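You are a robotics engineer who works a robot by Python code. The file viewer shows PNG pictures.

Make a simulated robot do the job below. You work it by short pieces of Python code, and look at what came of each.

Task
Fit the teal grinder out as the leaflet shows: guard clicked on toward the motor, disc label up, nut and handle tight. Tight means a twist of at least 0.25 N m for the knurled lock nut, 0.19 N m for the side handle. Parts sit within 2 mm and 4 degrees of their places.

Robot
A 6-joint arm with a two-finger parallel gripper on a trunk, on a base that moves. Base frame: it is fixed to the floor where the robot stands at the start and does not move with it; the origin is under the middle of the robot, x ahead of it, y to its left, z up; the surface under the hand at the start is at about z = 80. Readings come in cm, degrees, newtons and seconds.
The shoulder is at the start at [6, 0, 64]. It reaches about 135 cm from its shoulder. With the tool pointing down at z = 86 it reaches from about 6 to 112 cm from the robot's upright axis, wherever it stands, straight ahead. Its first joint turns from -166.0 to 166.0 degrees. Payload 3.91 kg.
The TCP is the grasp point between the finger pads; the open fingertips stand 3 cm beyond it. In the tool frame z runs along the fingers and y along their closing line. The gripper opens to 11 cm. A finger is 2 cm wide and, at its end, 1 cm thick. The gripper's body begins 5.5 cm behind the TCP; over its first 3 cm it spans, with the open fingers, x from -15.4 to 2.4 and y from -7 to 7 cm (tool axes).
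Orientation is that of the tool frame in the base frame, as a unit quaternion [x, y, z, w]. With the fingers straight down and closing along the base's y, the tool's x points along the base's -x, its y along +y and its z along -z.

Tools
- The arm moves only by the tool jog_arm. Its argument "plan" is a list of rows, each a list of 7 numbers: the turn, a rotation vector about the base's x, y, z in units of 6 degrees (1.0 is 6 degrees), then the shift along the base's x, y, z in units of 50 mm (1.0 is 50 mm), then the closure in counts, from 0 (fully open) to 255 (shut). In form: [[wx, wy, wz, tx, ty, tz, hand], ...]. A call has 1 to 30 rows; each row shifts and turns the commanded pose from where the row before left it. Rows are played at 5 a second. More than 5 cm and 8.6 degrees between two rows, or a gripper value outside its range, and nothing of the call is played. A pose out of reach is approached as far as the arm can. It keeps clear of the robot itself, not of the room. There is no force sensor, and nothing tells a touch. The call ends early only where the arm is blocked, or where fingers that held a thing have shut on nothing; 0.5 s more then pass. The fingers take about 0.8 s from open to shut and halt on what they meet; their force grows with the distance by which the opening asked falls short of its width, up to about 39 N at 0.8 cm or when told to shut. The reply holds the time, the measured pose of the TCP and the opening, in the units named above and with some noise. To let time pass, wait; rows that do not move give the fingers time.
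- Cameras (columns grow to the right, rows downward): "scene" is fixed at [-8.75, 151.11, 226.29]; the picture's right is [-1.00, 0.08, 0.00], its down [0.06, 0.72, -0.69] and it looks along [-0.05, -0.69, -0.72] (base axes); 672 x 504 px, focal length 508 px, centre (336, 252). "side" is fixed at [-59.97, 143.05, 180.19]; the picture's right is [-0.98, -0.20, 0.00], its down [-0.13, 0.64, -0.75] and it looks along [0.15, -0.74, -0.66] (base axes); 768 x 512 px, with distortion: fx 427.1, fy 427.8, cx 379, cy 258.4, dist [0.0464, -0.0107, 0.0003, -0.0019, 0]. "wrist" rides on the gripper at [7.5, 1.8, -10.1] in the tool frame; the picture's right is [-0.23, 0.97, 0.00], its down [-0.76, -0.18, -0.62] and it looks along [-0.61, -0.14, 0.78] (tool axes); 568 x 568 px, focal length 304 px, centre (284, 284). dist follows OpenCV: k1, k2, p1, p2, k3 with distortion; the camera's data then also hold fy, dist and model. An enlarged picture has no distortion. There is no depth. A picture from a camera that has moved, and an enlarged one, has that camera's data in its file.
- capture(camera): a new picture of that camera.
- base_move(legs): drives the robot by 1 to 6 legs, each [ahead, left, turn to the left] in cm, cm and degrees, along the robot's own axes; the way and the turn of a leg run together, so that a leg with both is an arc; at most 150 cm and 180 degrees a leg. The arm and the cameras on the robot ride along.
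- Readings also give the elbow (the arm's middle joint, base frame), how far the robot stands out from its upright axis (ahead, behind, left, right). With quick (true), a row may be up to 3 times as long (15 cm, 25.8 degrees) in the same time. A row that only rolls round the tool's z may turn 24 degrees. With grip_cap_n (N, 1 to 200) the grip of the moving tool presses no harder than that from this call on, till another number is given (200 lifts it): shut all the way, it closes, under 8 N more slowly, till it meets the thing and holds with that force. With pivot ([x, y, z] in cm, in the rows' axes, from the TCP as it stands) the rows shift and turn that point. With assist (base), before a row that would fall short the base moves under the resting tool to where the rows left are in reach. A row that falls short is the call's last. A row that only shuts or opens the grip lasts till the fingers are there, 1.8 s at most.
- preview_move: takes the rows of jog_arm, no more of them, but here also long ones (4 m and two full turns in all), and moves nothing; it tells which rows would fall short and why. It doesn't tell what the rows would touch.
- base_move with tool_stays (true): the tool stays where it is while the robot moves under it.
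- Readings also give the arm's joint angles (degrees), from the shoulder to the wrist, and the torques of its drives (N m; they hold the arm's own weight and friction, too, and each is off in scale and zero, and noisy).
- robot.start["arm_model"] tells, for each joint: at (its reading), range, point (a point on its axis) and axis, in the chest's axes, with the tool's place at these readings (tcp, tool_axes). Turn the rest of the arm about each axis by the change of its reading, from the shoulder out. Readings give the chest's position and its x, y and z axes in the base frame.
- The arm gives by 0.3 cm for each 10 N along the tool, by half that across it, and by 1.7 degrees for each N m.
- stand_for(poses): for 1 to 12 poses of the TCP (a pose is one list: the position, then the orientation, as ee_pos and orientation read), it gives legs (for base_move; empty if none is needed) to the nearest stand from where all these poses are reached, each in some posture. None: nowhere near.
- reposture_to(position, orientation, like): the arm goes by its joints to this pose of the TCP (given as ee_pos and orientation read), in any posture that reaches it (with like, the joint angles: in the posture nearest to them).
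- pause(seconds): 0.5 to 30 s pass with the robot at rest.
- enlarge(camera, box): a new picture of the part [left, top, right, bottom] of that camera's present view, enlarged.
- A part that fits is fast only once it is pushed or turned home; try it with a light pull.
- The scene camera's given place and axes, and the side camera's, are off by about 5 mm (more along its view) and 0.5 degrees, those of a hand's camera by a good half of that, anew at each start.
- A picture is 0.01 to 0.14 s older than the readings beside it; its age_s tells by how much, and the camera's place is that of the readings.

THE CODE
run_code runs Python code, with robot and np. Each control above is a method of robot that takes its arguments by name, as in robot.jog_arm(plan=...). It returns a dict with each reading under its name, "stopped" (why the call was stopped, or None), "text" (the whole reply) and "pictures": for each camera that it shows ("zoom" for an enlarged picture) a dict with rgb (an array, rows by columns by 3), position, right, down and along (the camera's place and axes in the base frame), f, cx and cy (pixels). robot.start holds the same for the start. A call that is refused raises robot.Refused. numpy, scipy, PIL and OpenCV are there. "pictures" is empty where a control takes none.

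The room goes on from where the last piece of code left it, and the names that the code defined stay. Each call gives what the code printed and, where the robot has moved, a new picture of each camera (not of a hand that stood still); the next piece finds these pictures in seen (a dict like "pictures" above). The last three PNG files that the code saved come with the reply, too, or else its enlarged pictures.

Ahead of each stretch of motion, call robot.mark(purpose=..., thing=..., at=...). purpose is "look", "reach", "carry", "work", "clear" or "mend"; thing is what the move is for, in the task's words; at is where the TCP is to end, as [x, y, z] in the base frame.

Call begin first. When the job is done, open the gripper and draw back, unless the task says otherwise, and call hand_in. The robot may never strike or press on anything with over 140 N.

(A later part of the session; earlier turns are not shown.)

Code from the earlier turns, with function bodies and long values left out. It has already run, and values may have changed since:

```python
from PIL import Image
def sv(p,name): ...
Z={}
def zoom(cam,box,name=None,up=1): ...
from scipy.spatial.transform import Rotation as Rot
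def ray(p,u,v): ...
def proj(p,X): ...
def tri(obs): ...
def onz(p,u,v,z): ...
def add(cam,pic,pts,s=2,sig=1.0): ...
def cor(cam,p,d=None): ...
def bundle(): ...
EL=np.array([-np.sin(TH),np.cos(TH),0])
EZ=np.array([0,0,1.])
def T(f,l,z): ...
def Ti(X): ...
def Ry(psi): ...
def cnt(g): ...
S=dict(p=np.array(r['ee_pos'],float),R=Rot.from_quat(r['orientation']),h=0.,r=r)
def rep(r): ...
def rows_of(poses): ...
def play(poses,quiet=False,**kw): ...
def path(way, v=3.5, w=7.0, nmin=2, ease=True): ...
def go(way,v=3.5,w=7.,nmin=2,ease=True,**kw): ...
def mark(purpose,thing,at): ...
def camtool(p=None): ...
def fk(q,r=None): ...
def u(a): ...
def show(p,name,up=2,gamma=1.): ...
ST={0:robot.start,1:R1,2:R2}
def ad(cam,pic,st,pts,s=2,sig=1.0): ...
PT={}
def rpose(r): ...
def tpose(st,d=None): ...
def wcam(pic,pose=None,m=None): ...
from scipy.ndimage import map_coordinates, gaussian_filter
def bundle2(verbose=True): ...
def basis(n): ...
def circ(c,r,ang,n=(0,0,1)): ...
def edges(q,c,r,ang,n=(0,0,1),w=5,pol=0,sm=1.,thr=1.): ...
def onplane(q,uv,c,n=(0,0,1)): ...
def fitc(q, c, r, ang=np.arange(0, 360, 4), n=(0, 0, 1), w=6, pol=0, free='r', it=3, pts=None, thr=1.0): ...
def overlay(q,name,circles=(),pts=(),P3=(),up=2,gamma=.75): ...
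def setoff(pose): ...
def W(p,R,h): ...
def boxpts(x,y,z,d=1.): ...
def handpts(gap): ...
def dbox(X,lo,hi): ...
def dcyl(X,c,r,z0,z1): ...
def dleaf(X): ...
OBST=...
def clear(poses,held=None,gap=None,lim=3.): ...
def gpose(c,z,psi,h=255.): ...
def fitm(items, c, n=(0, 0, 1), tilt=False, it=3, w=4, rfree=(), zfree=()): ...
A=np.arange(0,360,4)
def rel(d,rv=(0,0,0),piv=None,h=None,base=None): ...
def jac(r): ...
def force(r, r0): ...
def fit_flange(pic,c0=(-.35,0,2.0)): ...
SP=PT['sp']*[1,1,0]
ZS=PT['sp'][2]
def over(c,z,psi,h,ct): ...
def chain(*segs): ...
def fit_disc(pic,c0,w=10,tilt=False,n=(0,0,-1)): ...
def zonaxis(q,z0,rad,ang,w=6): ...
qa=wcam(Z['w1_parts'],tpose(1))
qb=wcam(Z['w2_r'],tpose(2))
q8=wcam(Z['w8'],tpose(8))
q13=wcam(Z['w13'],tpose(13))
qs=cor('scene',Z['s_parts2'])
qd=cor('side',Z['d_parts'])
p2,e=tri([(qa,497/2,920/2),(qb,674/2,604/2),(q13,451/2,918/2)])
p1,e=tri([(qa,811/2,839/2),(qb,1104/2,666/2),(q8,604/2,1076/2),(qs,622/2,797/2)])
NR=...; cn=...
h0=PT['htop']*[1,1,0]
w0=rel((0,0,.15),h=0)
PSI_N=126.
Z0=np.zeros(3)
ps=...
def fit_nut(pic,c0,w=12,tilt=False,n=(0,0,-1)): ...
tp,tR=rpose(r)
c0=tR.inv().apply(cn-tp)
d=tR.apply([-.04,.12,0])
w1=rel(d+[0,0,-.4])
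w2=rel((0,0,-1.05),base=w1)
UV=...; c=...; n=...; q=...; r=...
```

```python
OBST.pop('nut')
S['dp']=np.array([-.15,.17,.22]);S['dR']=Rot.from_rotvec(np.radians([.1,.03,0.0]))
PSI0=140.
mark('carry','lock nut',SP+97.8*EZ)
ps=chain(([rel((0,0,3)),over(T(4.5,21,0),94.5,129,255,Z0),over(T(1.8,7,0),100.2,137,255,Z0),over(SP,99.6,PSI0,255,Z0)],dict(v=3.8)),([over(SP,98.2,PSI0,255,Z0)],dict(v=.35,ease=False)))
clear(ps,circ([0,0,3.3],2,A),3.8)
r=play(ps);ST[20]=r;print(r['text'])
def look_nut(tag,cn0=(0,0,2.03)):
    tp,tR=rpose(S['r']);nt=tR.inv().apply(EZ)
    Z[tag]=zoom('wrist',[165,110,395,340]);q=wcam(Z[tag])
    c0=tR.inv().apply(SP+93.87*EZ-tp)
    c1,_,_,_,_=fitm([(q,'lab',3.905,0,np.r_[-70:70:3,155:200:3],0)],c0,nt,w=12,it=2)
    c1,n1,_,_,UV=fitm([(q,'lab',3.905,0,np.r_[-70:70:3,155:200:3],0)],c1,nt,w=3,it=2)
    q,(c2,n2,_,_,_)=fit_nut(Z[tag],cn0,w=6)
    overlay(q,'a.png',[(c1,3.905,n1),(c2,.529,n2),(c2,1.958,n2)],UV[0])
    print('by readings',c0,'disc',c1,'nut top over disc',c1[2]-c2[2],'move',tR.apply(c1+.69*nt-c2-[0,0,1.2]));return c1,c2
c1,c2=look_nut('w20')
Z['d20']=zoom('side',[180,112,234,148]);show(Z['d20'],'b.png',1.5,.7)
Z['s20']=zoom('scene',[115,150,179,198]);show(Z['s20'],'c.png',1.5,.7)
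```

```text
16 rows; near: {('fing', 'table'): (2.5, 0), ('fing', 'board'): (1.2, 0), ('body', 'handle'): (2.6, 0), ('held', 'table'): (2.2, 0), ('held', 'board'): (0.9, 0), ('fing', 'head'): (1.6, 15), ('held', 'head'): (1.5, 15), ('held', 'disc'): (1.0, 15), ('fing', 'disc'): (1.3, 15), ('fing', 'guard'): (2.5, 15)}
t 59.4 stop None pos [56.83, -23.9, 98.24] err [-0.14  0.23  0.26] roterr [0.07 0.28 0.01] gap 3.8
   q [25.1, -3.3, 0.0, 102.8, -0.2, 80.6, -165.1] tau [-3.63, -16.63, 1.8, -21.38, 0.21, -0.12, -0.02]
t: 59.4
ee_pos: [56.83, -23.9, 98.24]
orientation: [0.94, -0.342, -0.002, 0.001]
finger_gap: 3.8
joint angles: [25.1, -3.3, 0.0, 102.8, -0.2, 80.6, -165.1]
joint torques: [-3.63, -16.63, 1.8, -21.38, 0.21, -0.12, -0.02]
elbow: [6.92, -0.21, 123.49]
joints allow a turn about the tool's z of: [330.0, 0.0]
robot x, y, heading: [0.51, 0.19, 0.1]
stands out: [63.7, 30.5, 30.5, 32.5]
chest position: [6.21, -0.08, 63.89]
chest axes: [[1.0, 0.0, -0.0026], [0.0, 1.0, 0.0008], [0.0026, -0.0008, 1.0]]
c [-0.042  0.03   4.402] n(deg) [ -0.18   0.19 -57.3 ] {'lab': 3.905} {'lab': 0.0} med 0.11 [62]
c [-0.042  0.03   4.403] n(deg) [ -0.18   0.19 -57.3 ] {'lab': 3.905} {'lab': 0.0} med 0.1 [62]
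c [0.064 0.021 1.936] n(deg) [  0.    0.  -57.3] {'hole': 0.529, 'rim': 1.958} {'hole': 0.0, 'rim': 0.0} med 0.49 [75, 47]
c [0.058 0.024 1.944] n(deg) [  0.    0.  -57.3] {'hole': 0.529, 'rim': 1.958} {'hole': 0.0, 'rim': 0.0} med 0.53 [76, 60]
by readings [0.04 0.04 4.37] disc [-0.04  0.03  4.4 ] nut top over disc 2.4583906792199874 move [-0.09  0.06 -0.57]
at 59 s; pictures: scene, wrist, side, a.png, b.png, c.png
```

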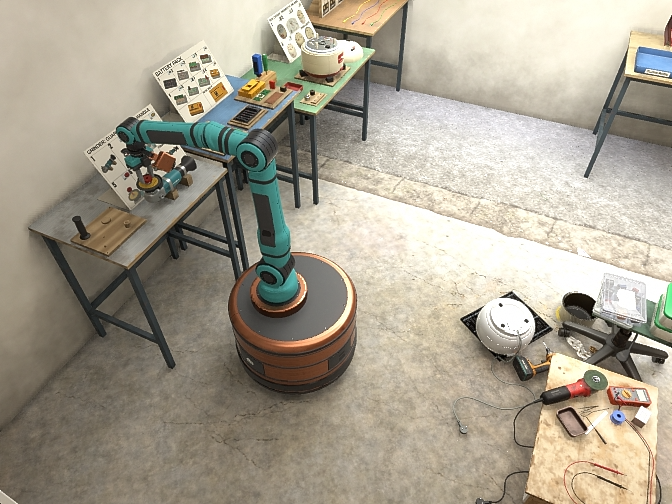

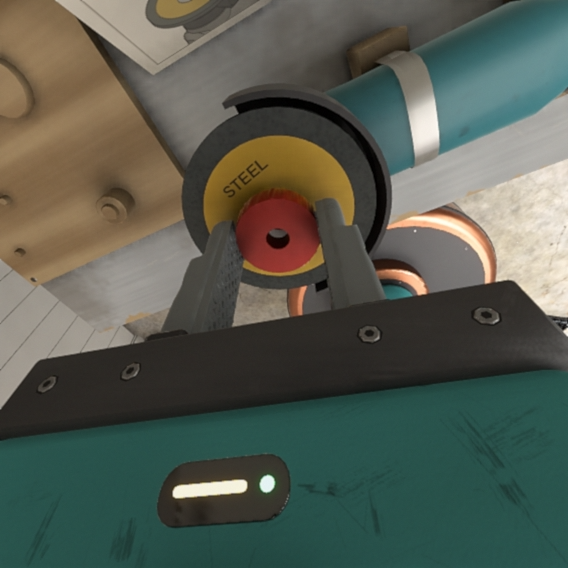

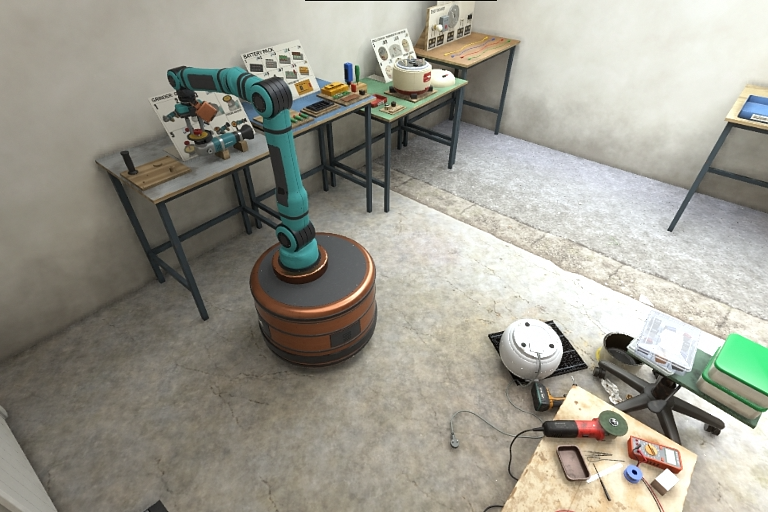

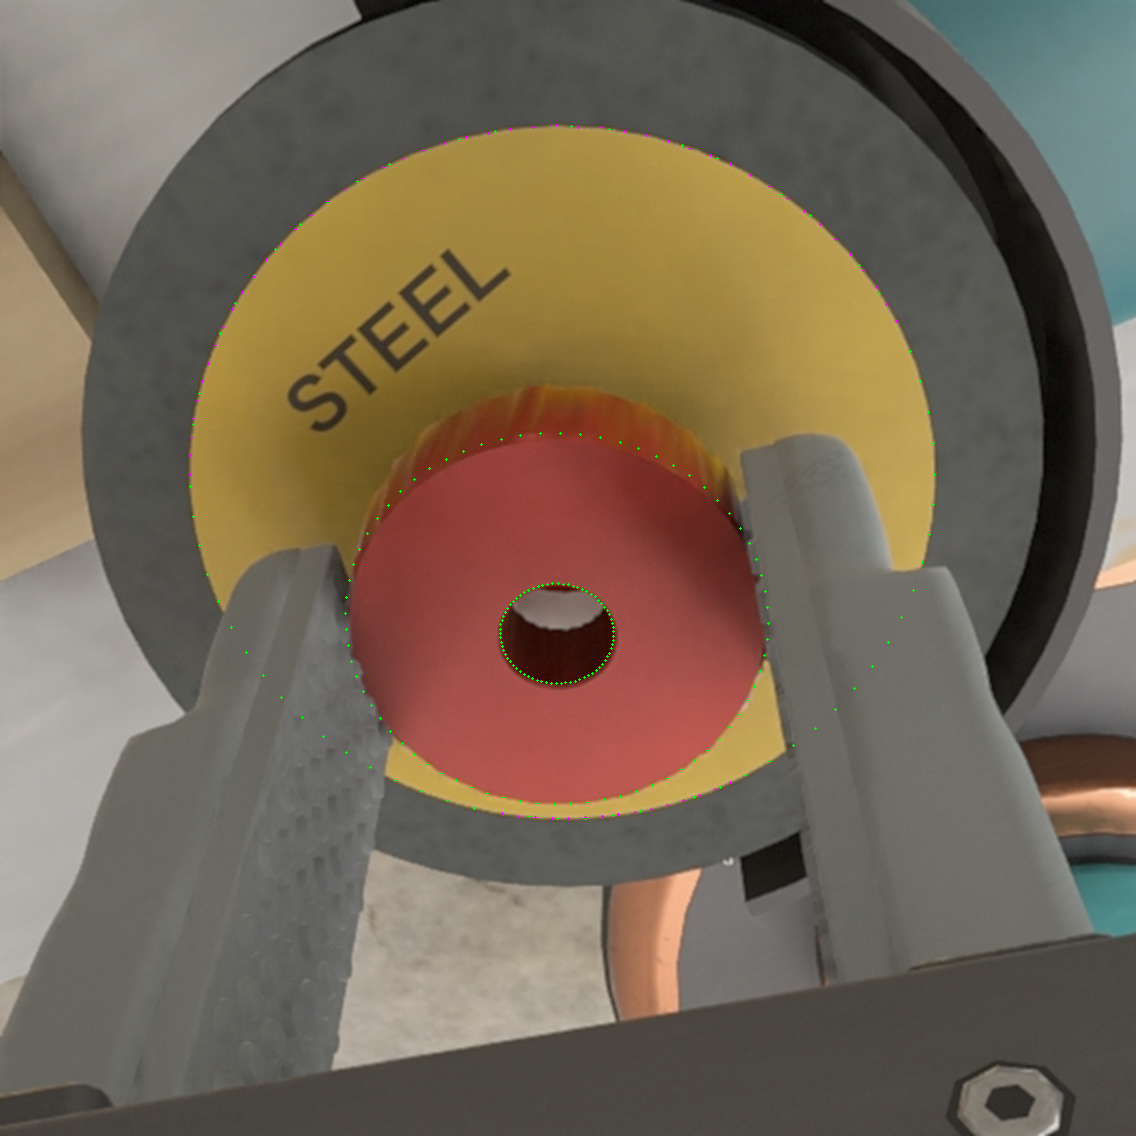

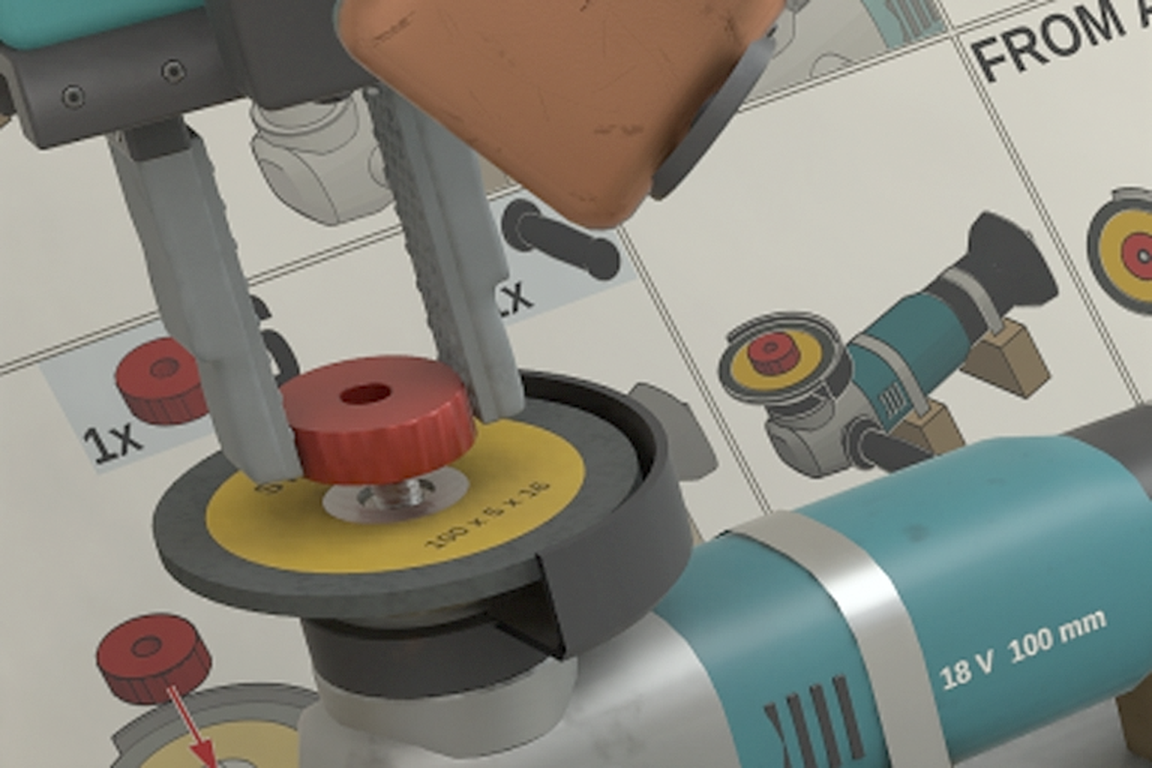

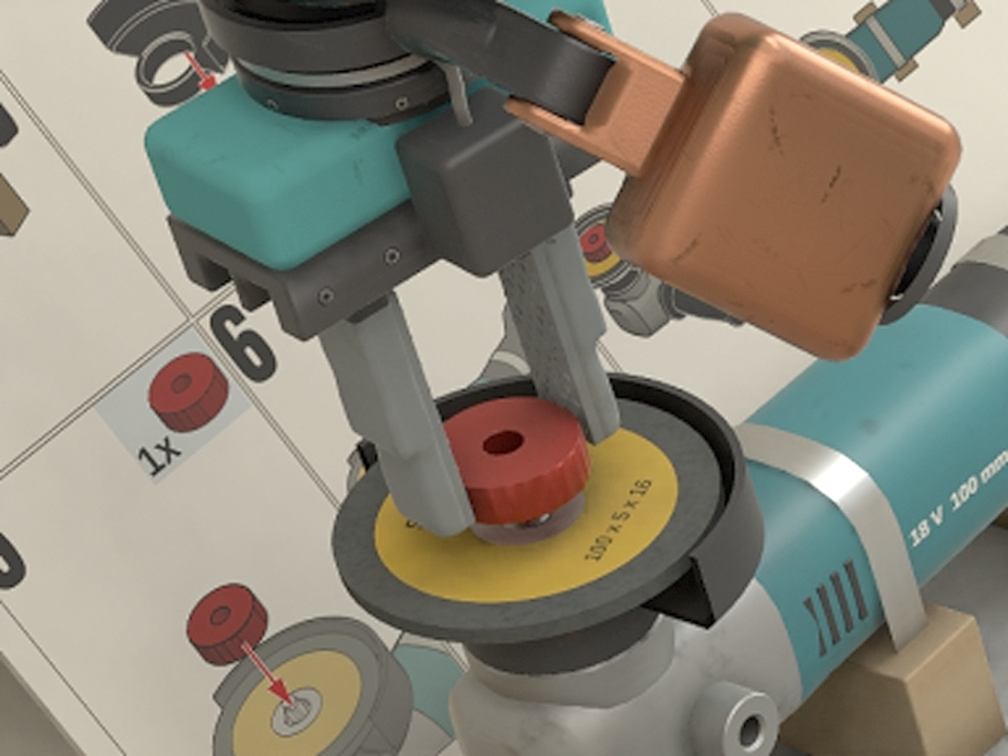

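```python
tp,tR=rpose(S['r']);tp=SP+93.87*EZ-tR.apply(c1)
X,e=tri([(wcam(Z['w20'],(tp,tR)),558/2,635/2),(cor('side',Z['d20']),366/1.5,394/1.5),(cor('scene',Z['s20']),503/1.5,442/1.5)]);print(X,e,tR.inv().apply(X-tp),SP-X)
d=(SP-X)*[1,1,0]
r0=S['r']
if np.linalg.norm(d)<.15:
    gapz=X[2]-1.2-ZS;print('gap',gapz)
    w1=rel(d+[0,0,-.15]);r=go([w1,rel((0,0,-(gapz-.15)-.45),base=w1)],v=.17,ease=False);force(r,r0);ST[21]=r
    c1,c2=look_nut('w21')
    Z['d21']=zoom('side',[180,112,234,148]);show(Z['d21'],'b.png',1.5,.7)
```

```text
[ 56.86 -23.93  96.14] [0.02, 0.02, 0.01] [-0.04 -0.01  2.13] [ -0.04  -0.03 -96.14]
gap 0.39833937183099977
t 60.7 stop None pos [56.67, -23.75, 97.89] err [-0.26  0.41  0.76] roterr [0.18 0.25 0.01] gap 3.8
   q [25.2, -3.3, 0.0, 103.3, -0.1, 80.1, -165.2] tau [-0.17, -13.56, 2.04, -17.02, -0.19, -0.15, -0.12]
   dtau [ 3.46  3.07  4.36 -0.4  -0.03 -0.1 ] F [-4.73 -4.63 -6.9 ] F(f,l,z) [-1.88 -6.34 -6.9 ]
c [ 0.072 -0.027  3.963] n(deg) [ -0.22   0.08 -57.3 ] {'lab': 3.905} {'lab': 0.0} med 0.09 [62]
c [ 0.072 -0.027  3.962] n(deg) [ -0.22   0.08 -57.3 ] {'lab': 3.905} {'lab': 0.0} med 0.1 [62]
c [0.112 0.013 2.066] n(deg) [  0.    0.  -57.3] {'hole': 0.529, 'rim': 1.958} {'hole': 0.0, 'rim': 0.0} med 0.41 [90, 47]
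c [ 0.025 -0.011  2.191] n(deg) [  0.    0.  -57.3] {'hole': 0.529, 'rim': 1.958} {'hole': 0.0, 'rim': 0.0} med 0.7 [90, 79]
by readings [0.26 0.06 4.02] disc [ 0.07 -0.03  3.96] nut top over disc 1.7711889804265826 move [ 0.04 -0.02  0.12]
at 61 s; pictures: scene, wrist, side, a.png, b.png
```

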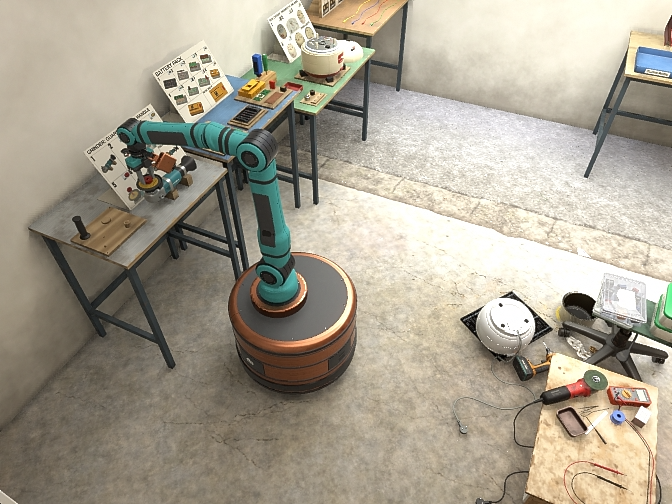

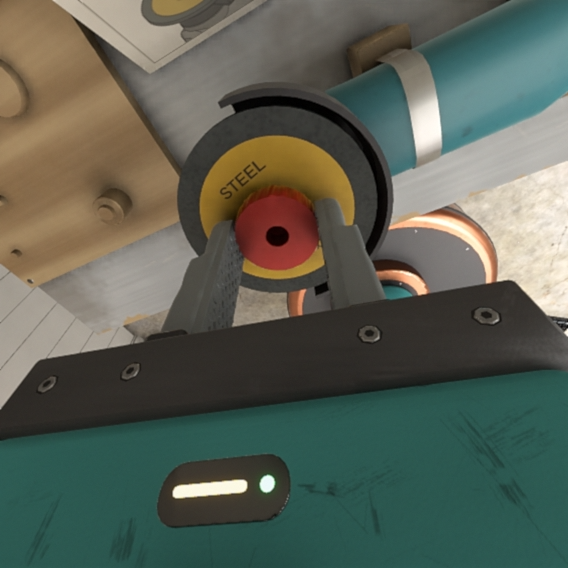

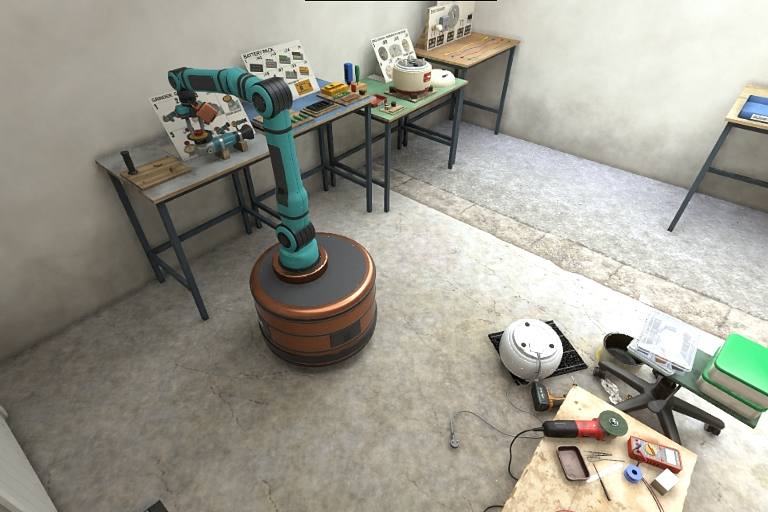

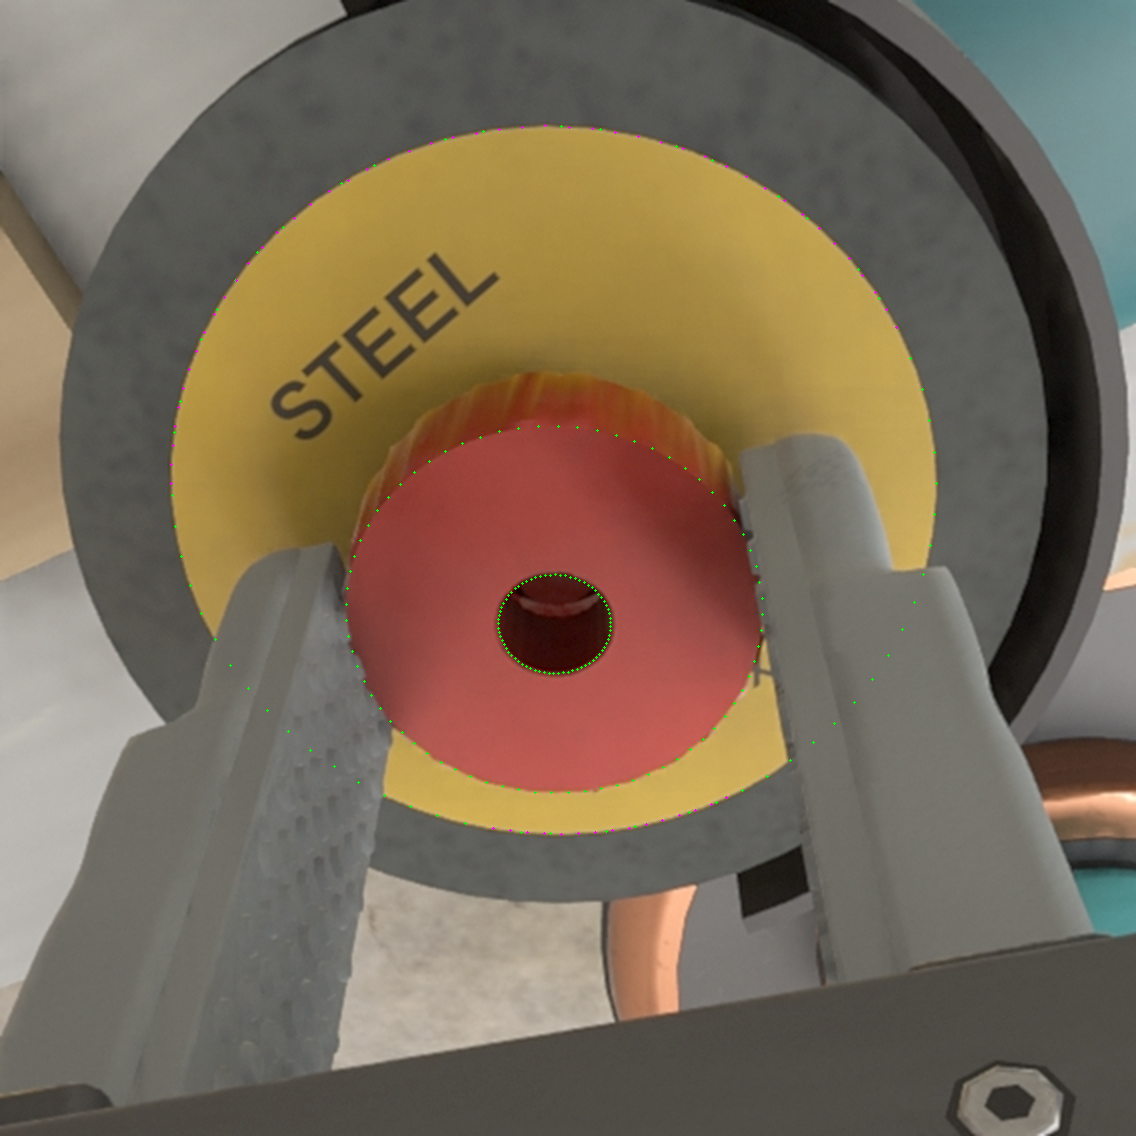

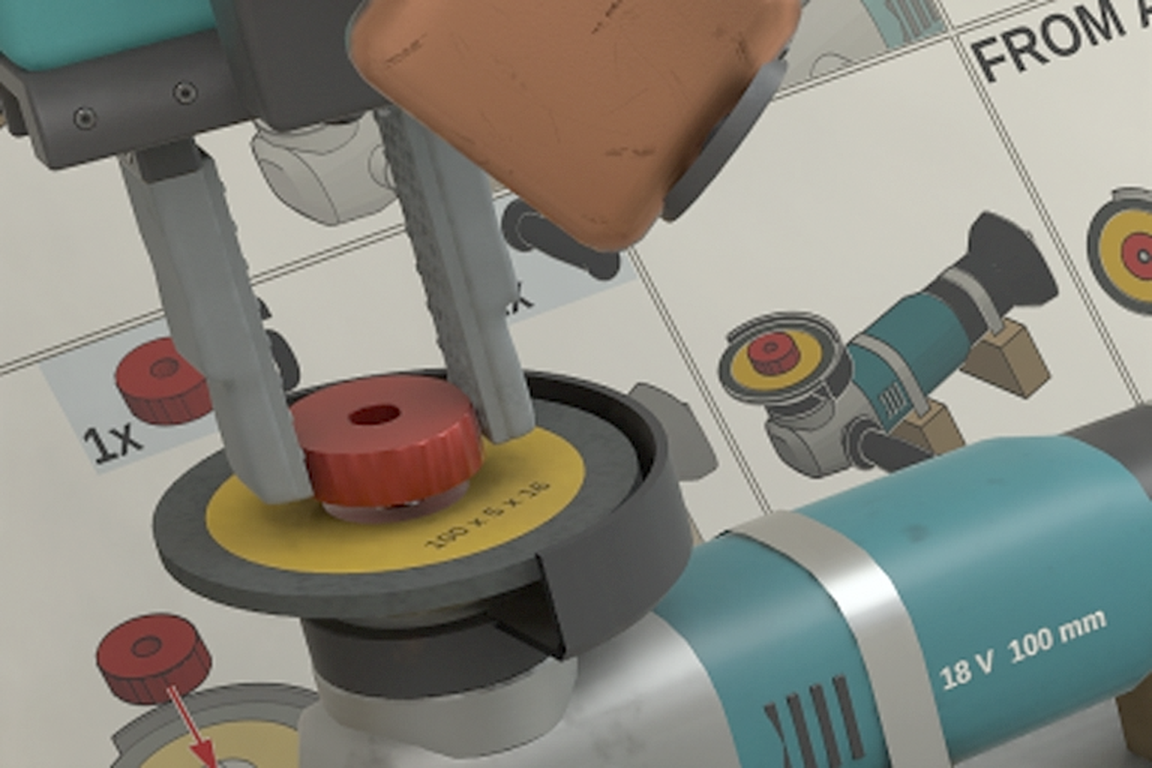

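```python
def roll(deg,d=(0,0,0),step=15.,h=None,ease=True):
    n=max(1,int(np.ceil(abs(deg)/step))+(1 if ease and abs(deg)>2*step else 0));k=np.arange(n)+.5
    wt=np.minimum(1,np.minimum(k,n-k)) if ease else np.ones(n);uu=np.cumsum(wt)/wt.sum()
    return [(S['p']+np.asarray(d,float)*x,S['R']*Rot.from_euler('z',deg*x,degrees=True),S['h'] if h is None else float(h)) for x in uu]
mark('work','lock nut',SP+97.2*EZ)
def nutz(tag):
    out=[]
    for cam,box in(('side',[188,122,224,146]),('scene',[126,166,170,199])):
        p=zoom(cam,box);Z[tag+cam]=p;q=cor(cam,p);a=p['rgb'].astype(float)
        red=((a[...,0]>1.7*a[...,1])&(a[...,0]>60)).astype(np.uint8)
        zs=np.arange(94.8,96.3,.01);sc=[]
        g=gaussian_filter(a[...,0],1.)
        for z in zs:
            i=proj(q,circ(SP+z*EZ,.42,A))-.5;o=proj(q,circ(SP+z*EZ,.66,A))-.5
            sc.append(np.mean(map_coordinates(g,o.T[::-1],order=1)-map_coordinates(g,i.T[::-1],order=1)))
        out.append((round(float(zs[np.argmax(sc)]),2),round(float(max(sc)),0)))
    print('nut top z',out)
    Image.fromarray(np.hstack([(255*(Z[tag+'side']['rgb'][:504]/255.)**.75).astype(np.uint8),(255*(Z[tag+'scene']['rgb']/255.)**.75).astype(np.uint8)])).save('b.png')
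nutz('n21')
try: r=play(roll(150,(0,.04,-.03)))
except robot.Refused as e: print(e)
force(S['r'],r0);c1,c2=look_nut('w22',(.05,0,2.13));nutz('n22')
```

```text
nut top z [(95.65, 55.0), (95.64, 69.0)]
t 63.5 stop None pos [56.92, -23.91, 97.73] err [-0.01  0.21  0.63] roterr [ 0.05 -0.54  0.24] gap 3.8
   q [25.4, -3.5, 0.0, 103.5, 0.3, 79.3, -15.6] tau [0.49, -13.15, 2.48, -14.59, -0.32, 0.56, -0.18]
   dtau [ 4.12  3.48  6.79 -0.53  0.68 -0.16] F [-8.34 -4.21 -9.7 ] F(f,l,z) [-5.24 -7.74 -9.7 ]
c [ 0.011 -0.01   3.872] n(deg) [ -0.57   0.05 -57.29] {'lab': 3.905} {'lab': 0.0} med 0.1 [62]
c [ 0.011 -0.011  3.872] n(deg) [ -0.57   0.05 -57.29] {'lab': 3.905} {'lab': 0.0} med 0.1 [62]
c [ 0.068 -0.001  2.105] n(deg) [  0.    0.  -57.3] {'hole': 0.529, 'rim': 1.958} {'hole': 0.0, 'rim': 0.0} med 0.29 [89, 45]
c [ 0.026 -0.013  2.168] n(deg) [  0.    0.  -57.3] {'hole': 0.529, 'rim': 1.958} {'hole': 0.0, 'rim': 0.0} med 0.33 [87, 80]
by readings [ 0.13 -0.07  3.86] disc [ 0.01 -0.01  3.87] nut top over disc 1.70315429549468 move [ 0.02 -0.    0.19]
nut top z [(95.58, 54.0), (95.57, 43.0)]
at 63 s; pictures: scene, wrist, side, a.png, b.png
```

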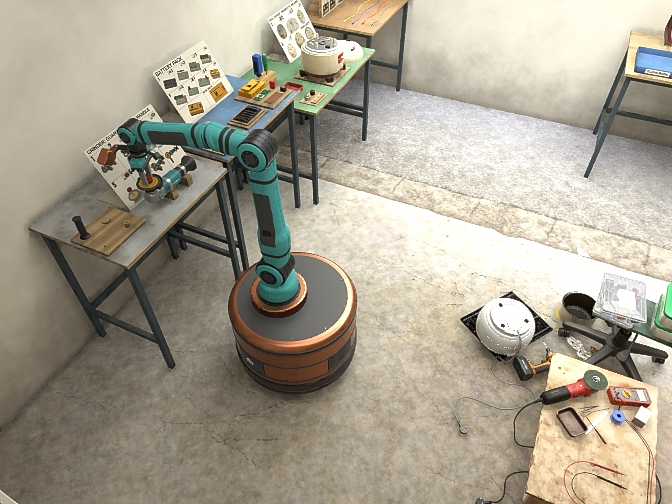

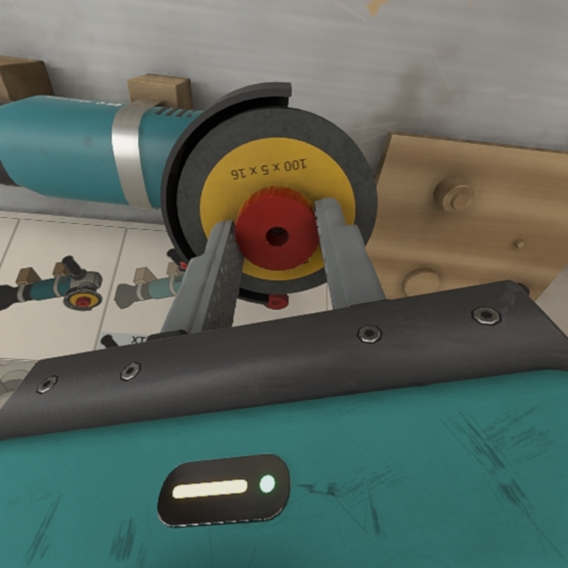

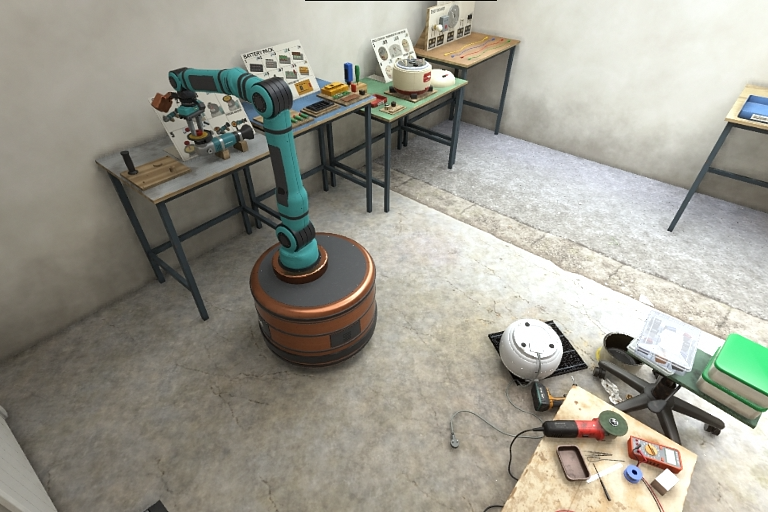

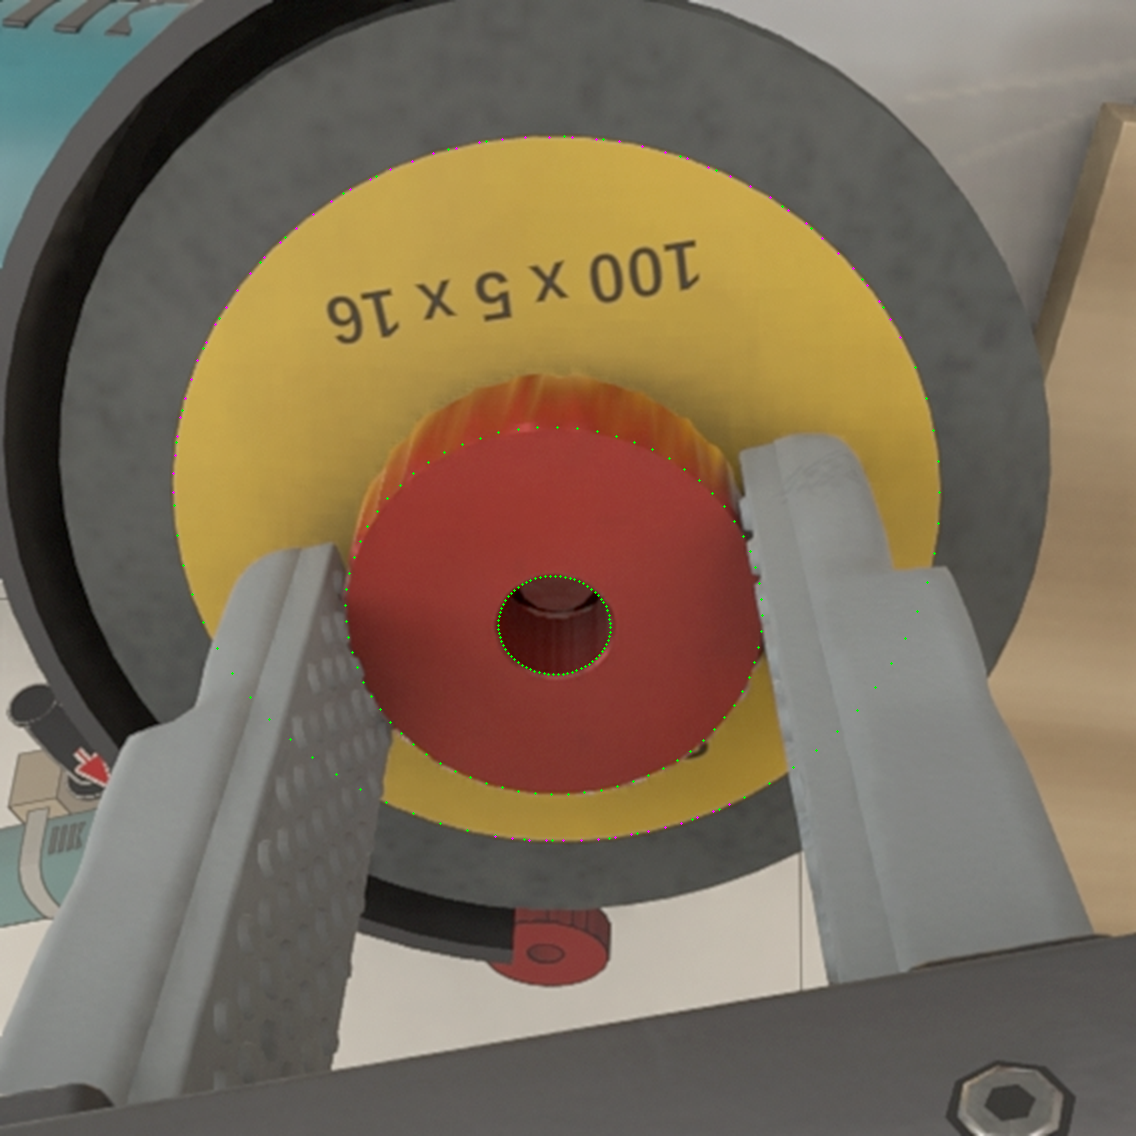

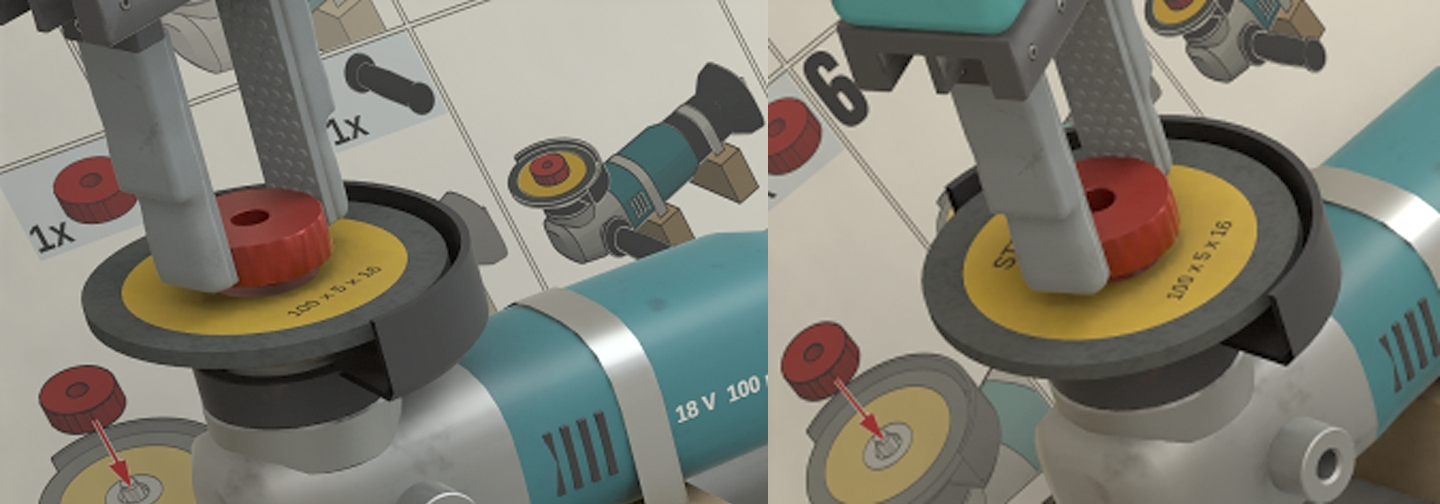

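```python
r=play(roll(182,(0,0,.03),step=20));force(r,r0);nutz('n23')
def regrip(zc,deg=332,op=5.0,xy=(56.92,-24.12)):
    d=np.array([xy[0],xy[1],zc])-S['p']
    w0=rel(d,h=cnt(op));sv_=(S['p'],S['R'],S['h'])
    S['p'],S['R'],S['h']=w0;ps=[w0,w0]+roll(-deg,step=23.8);S['p'],S['R'],S['h']=sv_
    return play(ps,quiet=True)
r=regrip(95.5+2.1-.22);rep(r);rfree=r
c1,c2=look_nut('w23',(.0,0,2.1));nutz('n23b')
```

```text
t 66.2 stop None pos [56.67, -23.93, 97.68] err [-0.26  0.19  0.55] roterr [-0.12  0.17  0.07] gap 3.8
   q [25.2, -3.4, 0.0, 103.5, -0.2, 79.7, 166.7] tau [-2.62, -14.75, 2.14, -17.74, 0.35, 0.27, -0.12]
   dtau [ 1.01  1.88  3.64  0.14  0.39 -0.1 ] F [-3.54 -0.33 -5.22] F(f,l,z) [-2.93 -2.01 -5.22]
nut top z [(95.51, 54.0), (95.49, 40.0)]
t 70.4 stop None pos [56.78, -23.81, 97.72] err [-0.14  0.31  0.34] roterr [ 0.06 -0.08 -0.24] gap 5.04
   q [25.2, -3.4, 0.0, 103.5, 0.1, 79.7, -165.1] tau [-1.04, -16.38, 1.8, -21.2, 0.29, -0.04, -0.15]
c [0.03  0.039 3.84 ] n(deg) [  0.11  -0.04 -57.3 ] {'lab': 3.905} {'lab': 0.0} med 0.09 [62]
c [0.03  0.039 3.841] n(deg) [  0.11  -0.04 -57.3 ] {'lab': 3.905} {'lab': 0.0} med 0.09 [62]
c [0.13  0.086 2.   ] n(deg) [  0.    0.  -57.3] {'hole': 0.529, 'rim': 1.958} {'hole': 0.0, 'rim': 0.0} med 0.61 [82, 46]
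c [0.006 0.061 2.172] n(deg) [  0.    0.  -57.3] {'hole': 0.529, 'rim': 1.958} {'hole': 0.0, 'rim': 0.0} med 0.53 [75, 86]
by readings [0.12 0.09 3.85] disc [0.03 0.04 3.84] nut top over disc 1.6686996490525239 move [0.03 0.   0.22]
nut top z [(95.51, 60.0), (95.49, 76.0)]
at 70 s; pictures: scene, wrist, side, a.png, b.png
```

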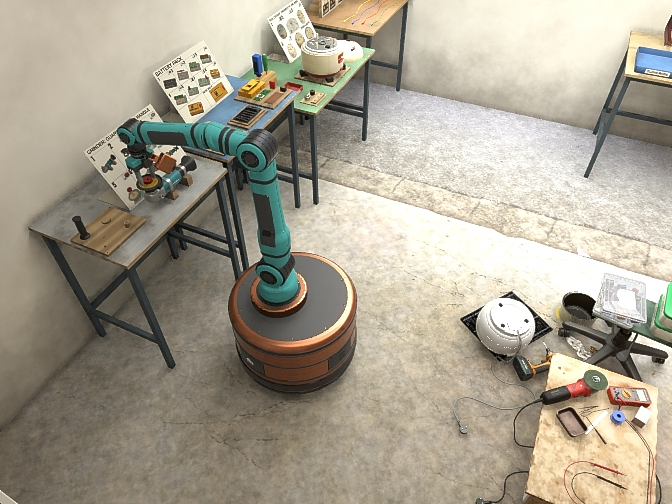

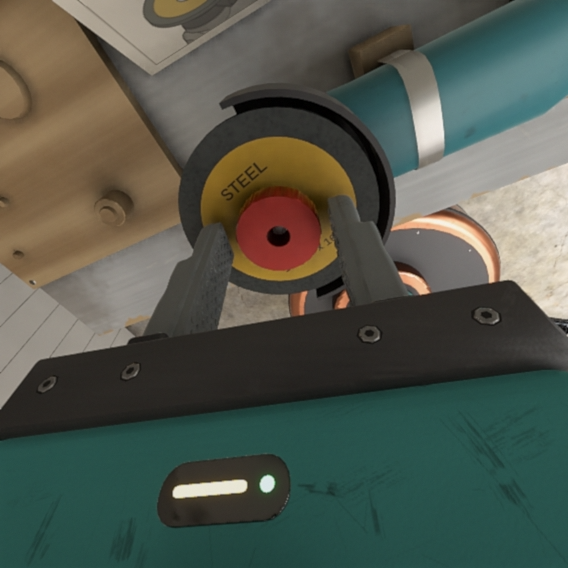

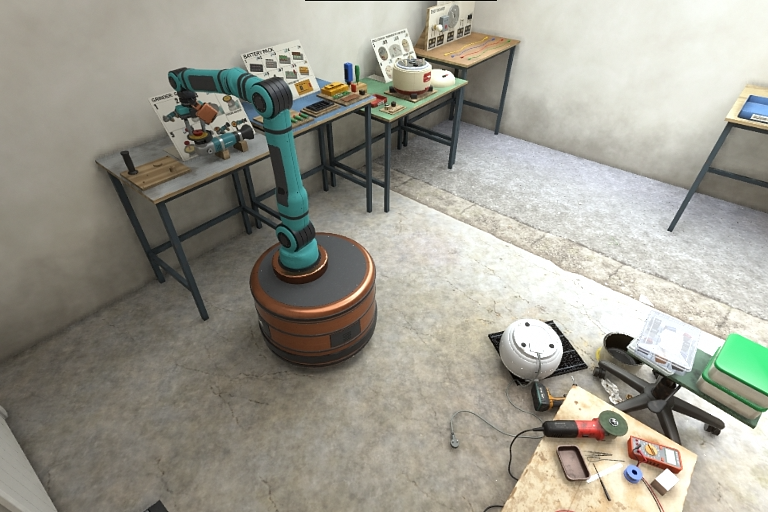

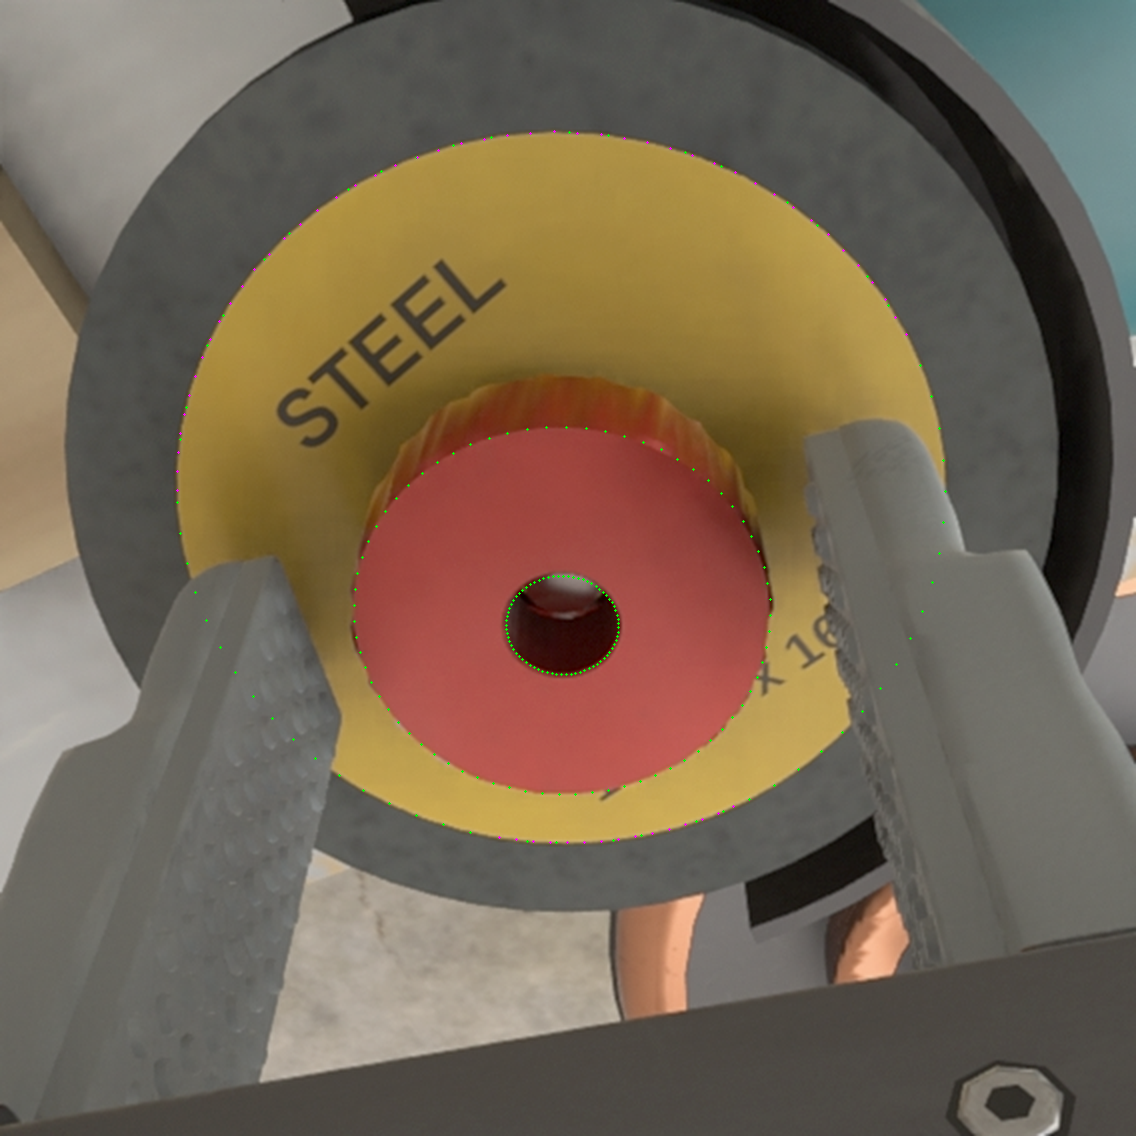

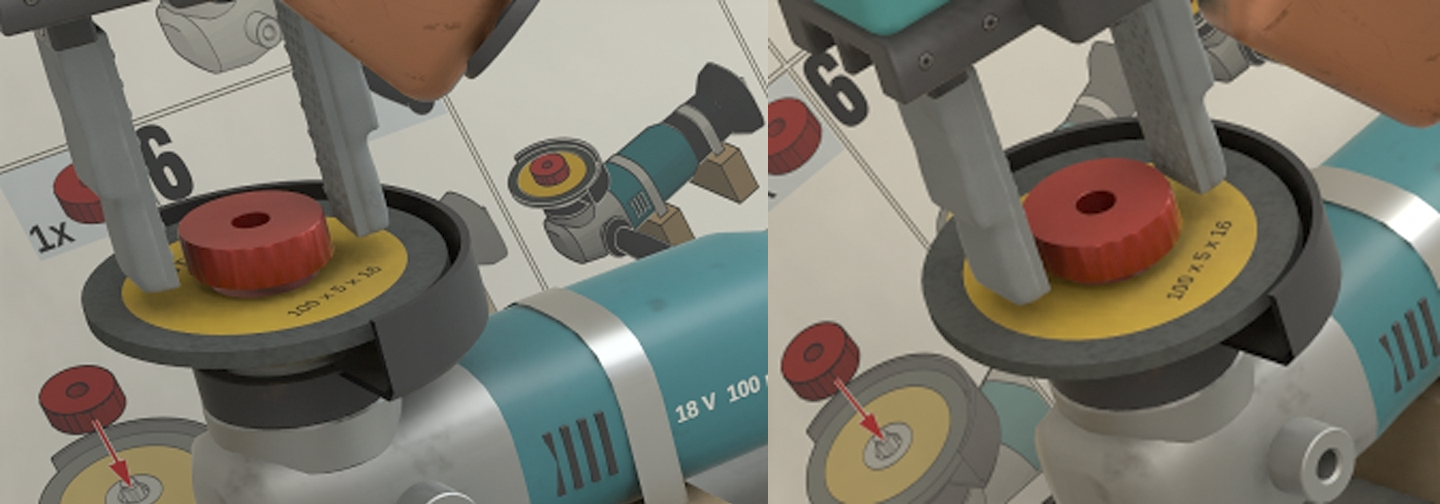

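```python
def stroke(deg=332,dz=-.17,step=22):
    w0=rel((0,0,0),h=255);h0=S['h'];S['h']=255.;ps=[w0]+roll(deg,(0,0,dz),step=step);S['h']=h0
    return play(ps)
r=stroke();force(r,rfree);nutz('n24')
if not r['stopped']:
    r=regrip(95.36+2.1-.3);r=stroke();force(r,rfree);nutz('n25')
    c1,c2=look_nut('w25',(.0,0,2.15))
```

```text
t 75.5 stop None pos [56.65, -23.94, 97.65] err [-0.27  0.18  0.44] roterr [-0.01  0.04 -0.17] gap 3.82
   q [25.2, -3.4, 0.0, 103.7, -0.1, 79.6, 166.9] tau [-2.79, -15.8, 1.86, -18.71, 0.38, -0.07, -0.1]
   dtau [-1.75  0.58  2.49  0.09 -0.03  0.05] F [-1.62  4.23 -3.02] F(f,l,z) [-3.47  2.91 -3.02]
nut top z [(95.37, 54.0), (95.35, 40.0)]
t 84.8 stop None pos [56.83, -23.9, 97.3] err [-0.09  0.22  0.31] roterr [-0.12  0.17 -0.06] gap 3.8
   q [25.2, -3.4, 0.0, 103.9, -0.2, 79.4, 166.9] tau [-1.92, -19.09, 2.24, -21.05, 0.09, 1.06, -0.14]
   dtau [-0.88 -2.71  0.15 -0.2   1.1   0.01] F [-3.64  3.47  1.99] F(f,l,z) [-4.87  1.26  1.99]
nut top z [(95.24, 53.0), (95.21, 44.0)]
c [-0.015 -0.011  3.394] n(deg) [ -0.09   0.24 -57.3 ] {'lab': 3.905} {'lab': 0.0} med 0.1 [62]
c [-0.015 -0.011  3.394] n(deg) [ -0.09   0.24 -57.3 ] {'lab': 3.905} {'lab': 0.0} med 0.1 [62]
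c [0.036 0.02  1.898] n(deg) [  0.    0.  -57.3] {'hole': 0.529, 'rim': 1.958} {'hole': 0.0, 'rim': 0.0} med 0.56 [58, 44]
c [-0.055  0.006  1.998] n(deg) [  0.    0.  -57.3] {'hole': 0.529, 'rim': 1.958} {'hole': 0.0, 'rim': 0.0} med 0.61 [77, 79]
by readings [0.01 0.05 3.43] disc [-0.01 -0.01  3.39] nut top over disc 1.3962460813878286 move [0.04 0.01 0.49]
at 85 s; pictures: scene, wrist, side, b.png, a.png
```

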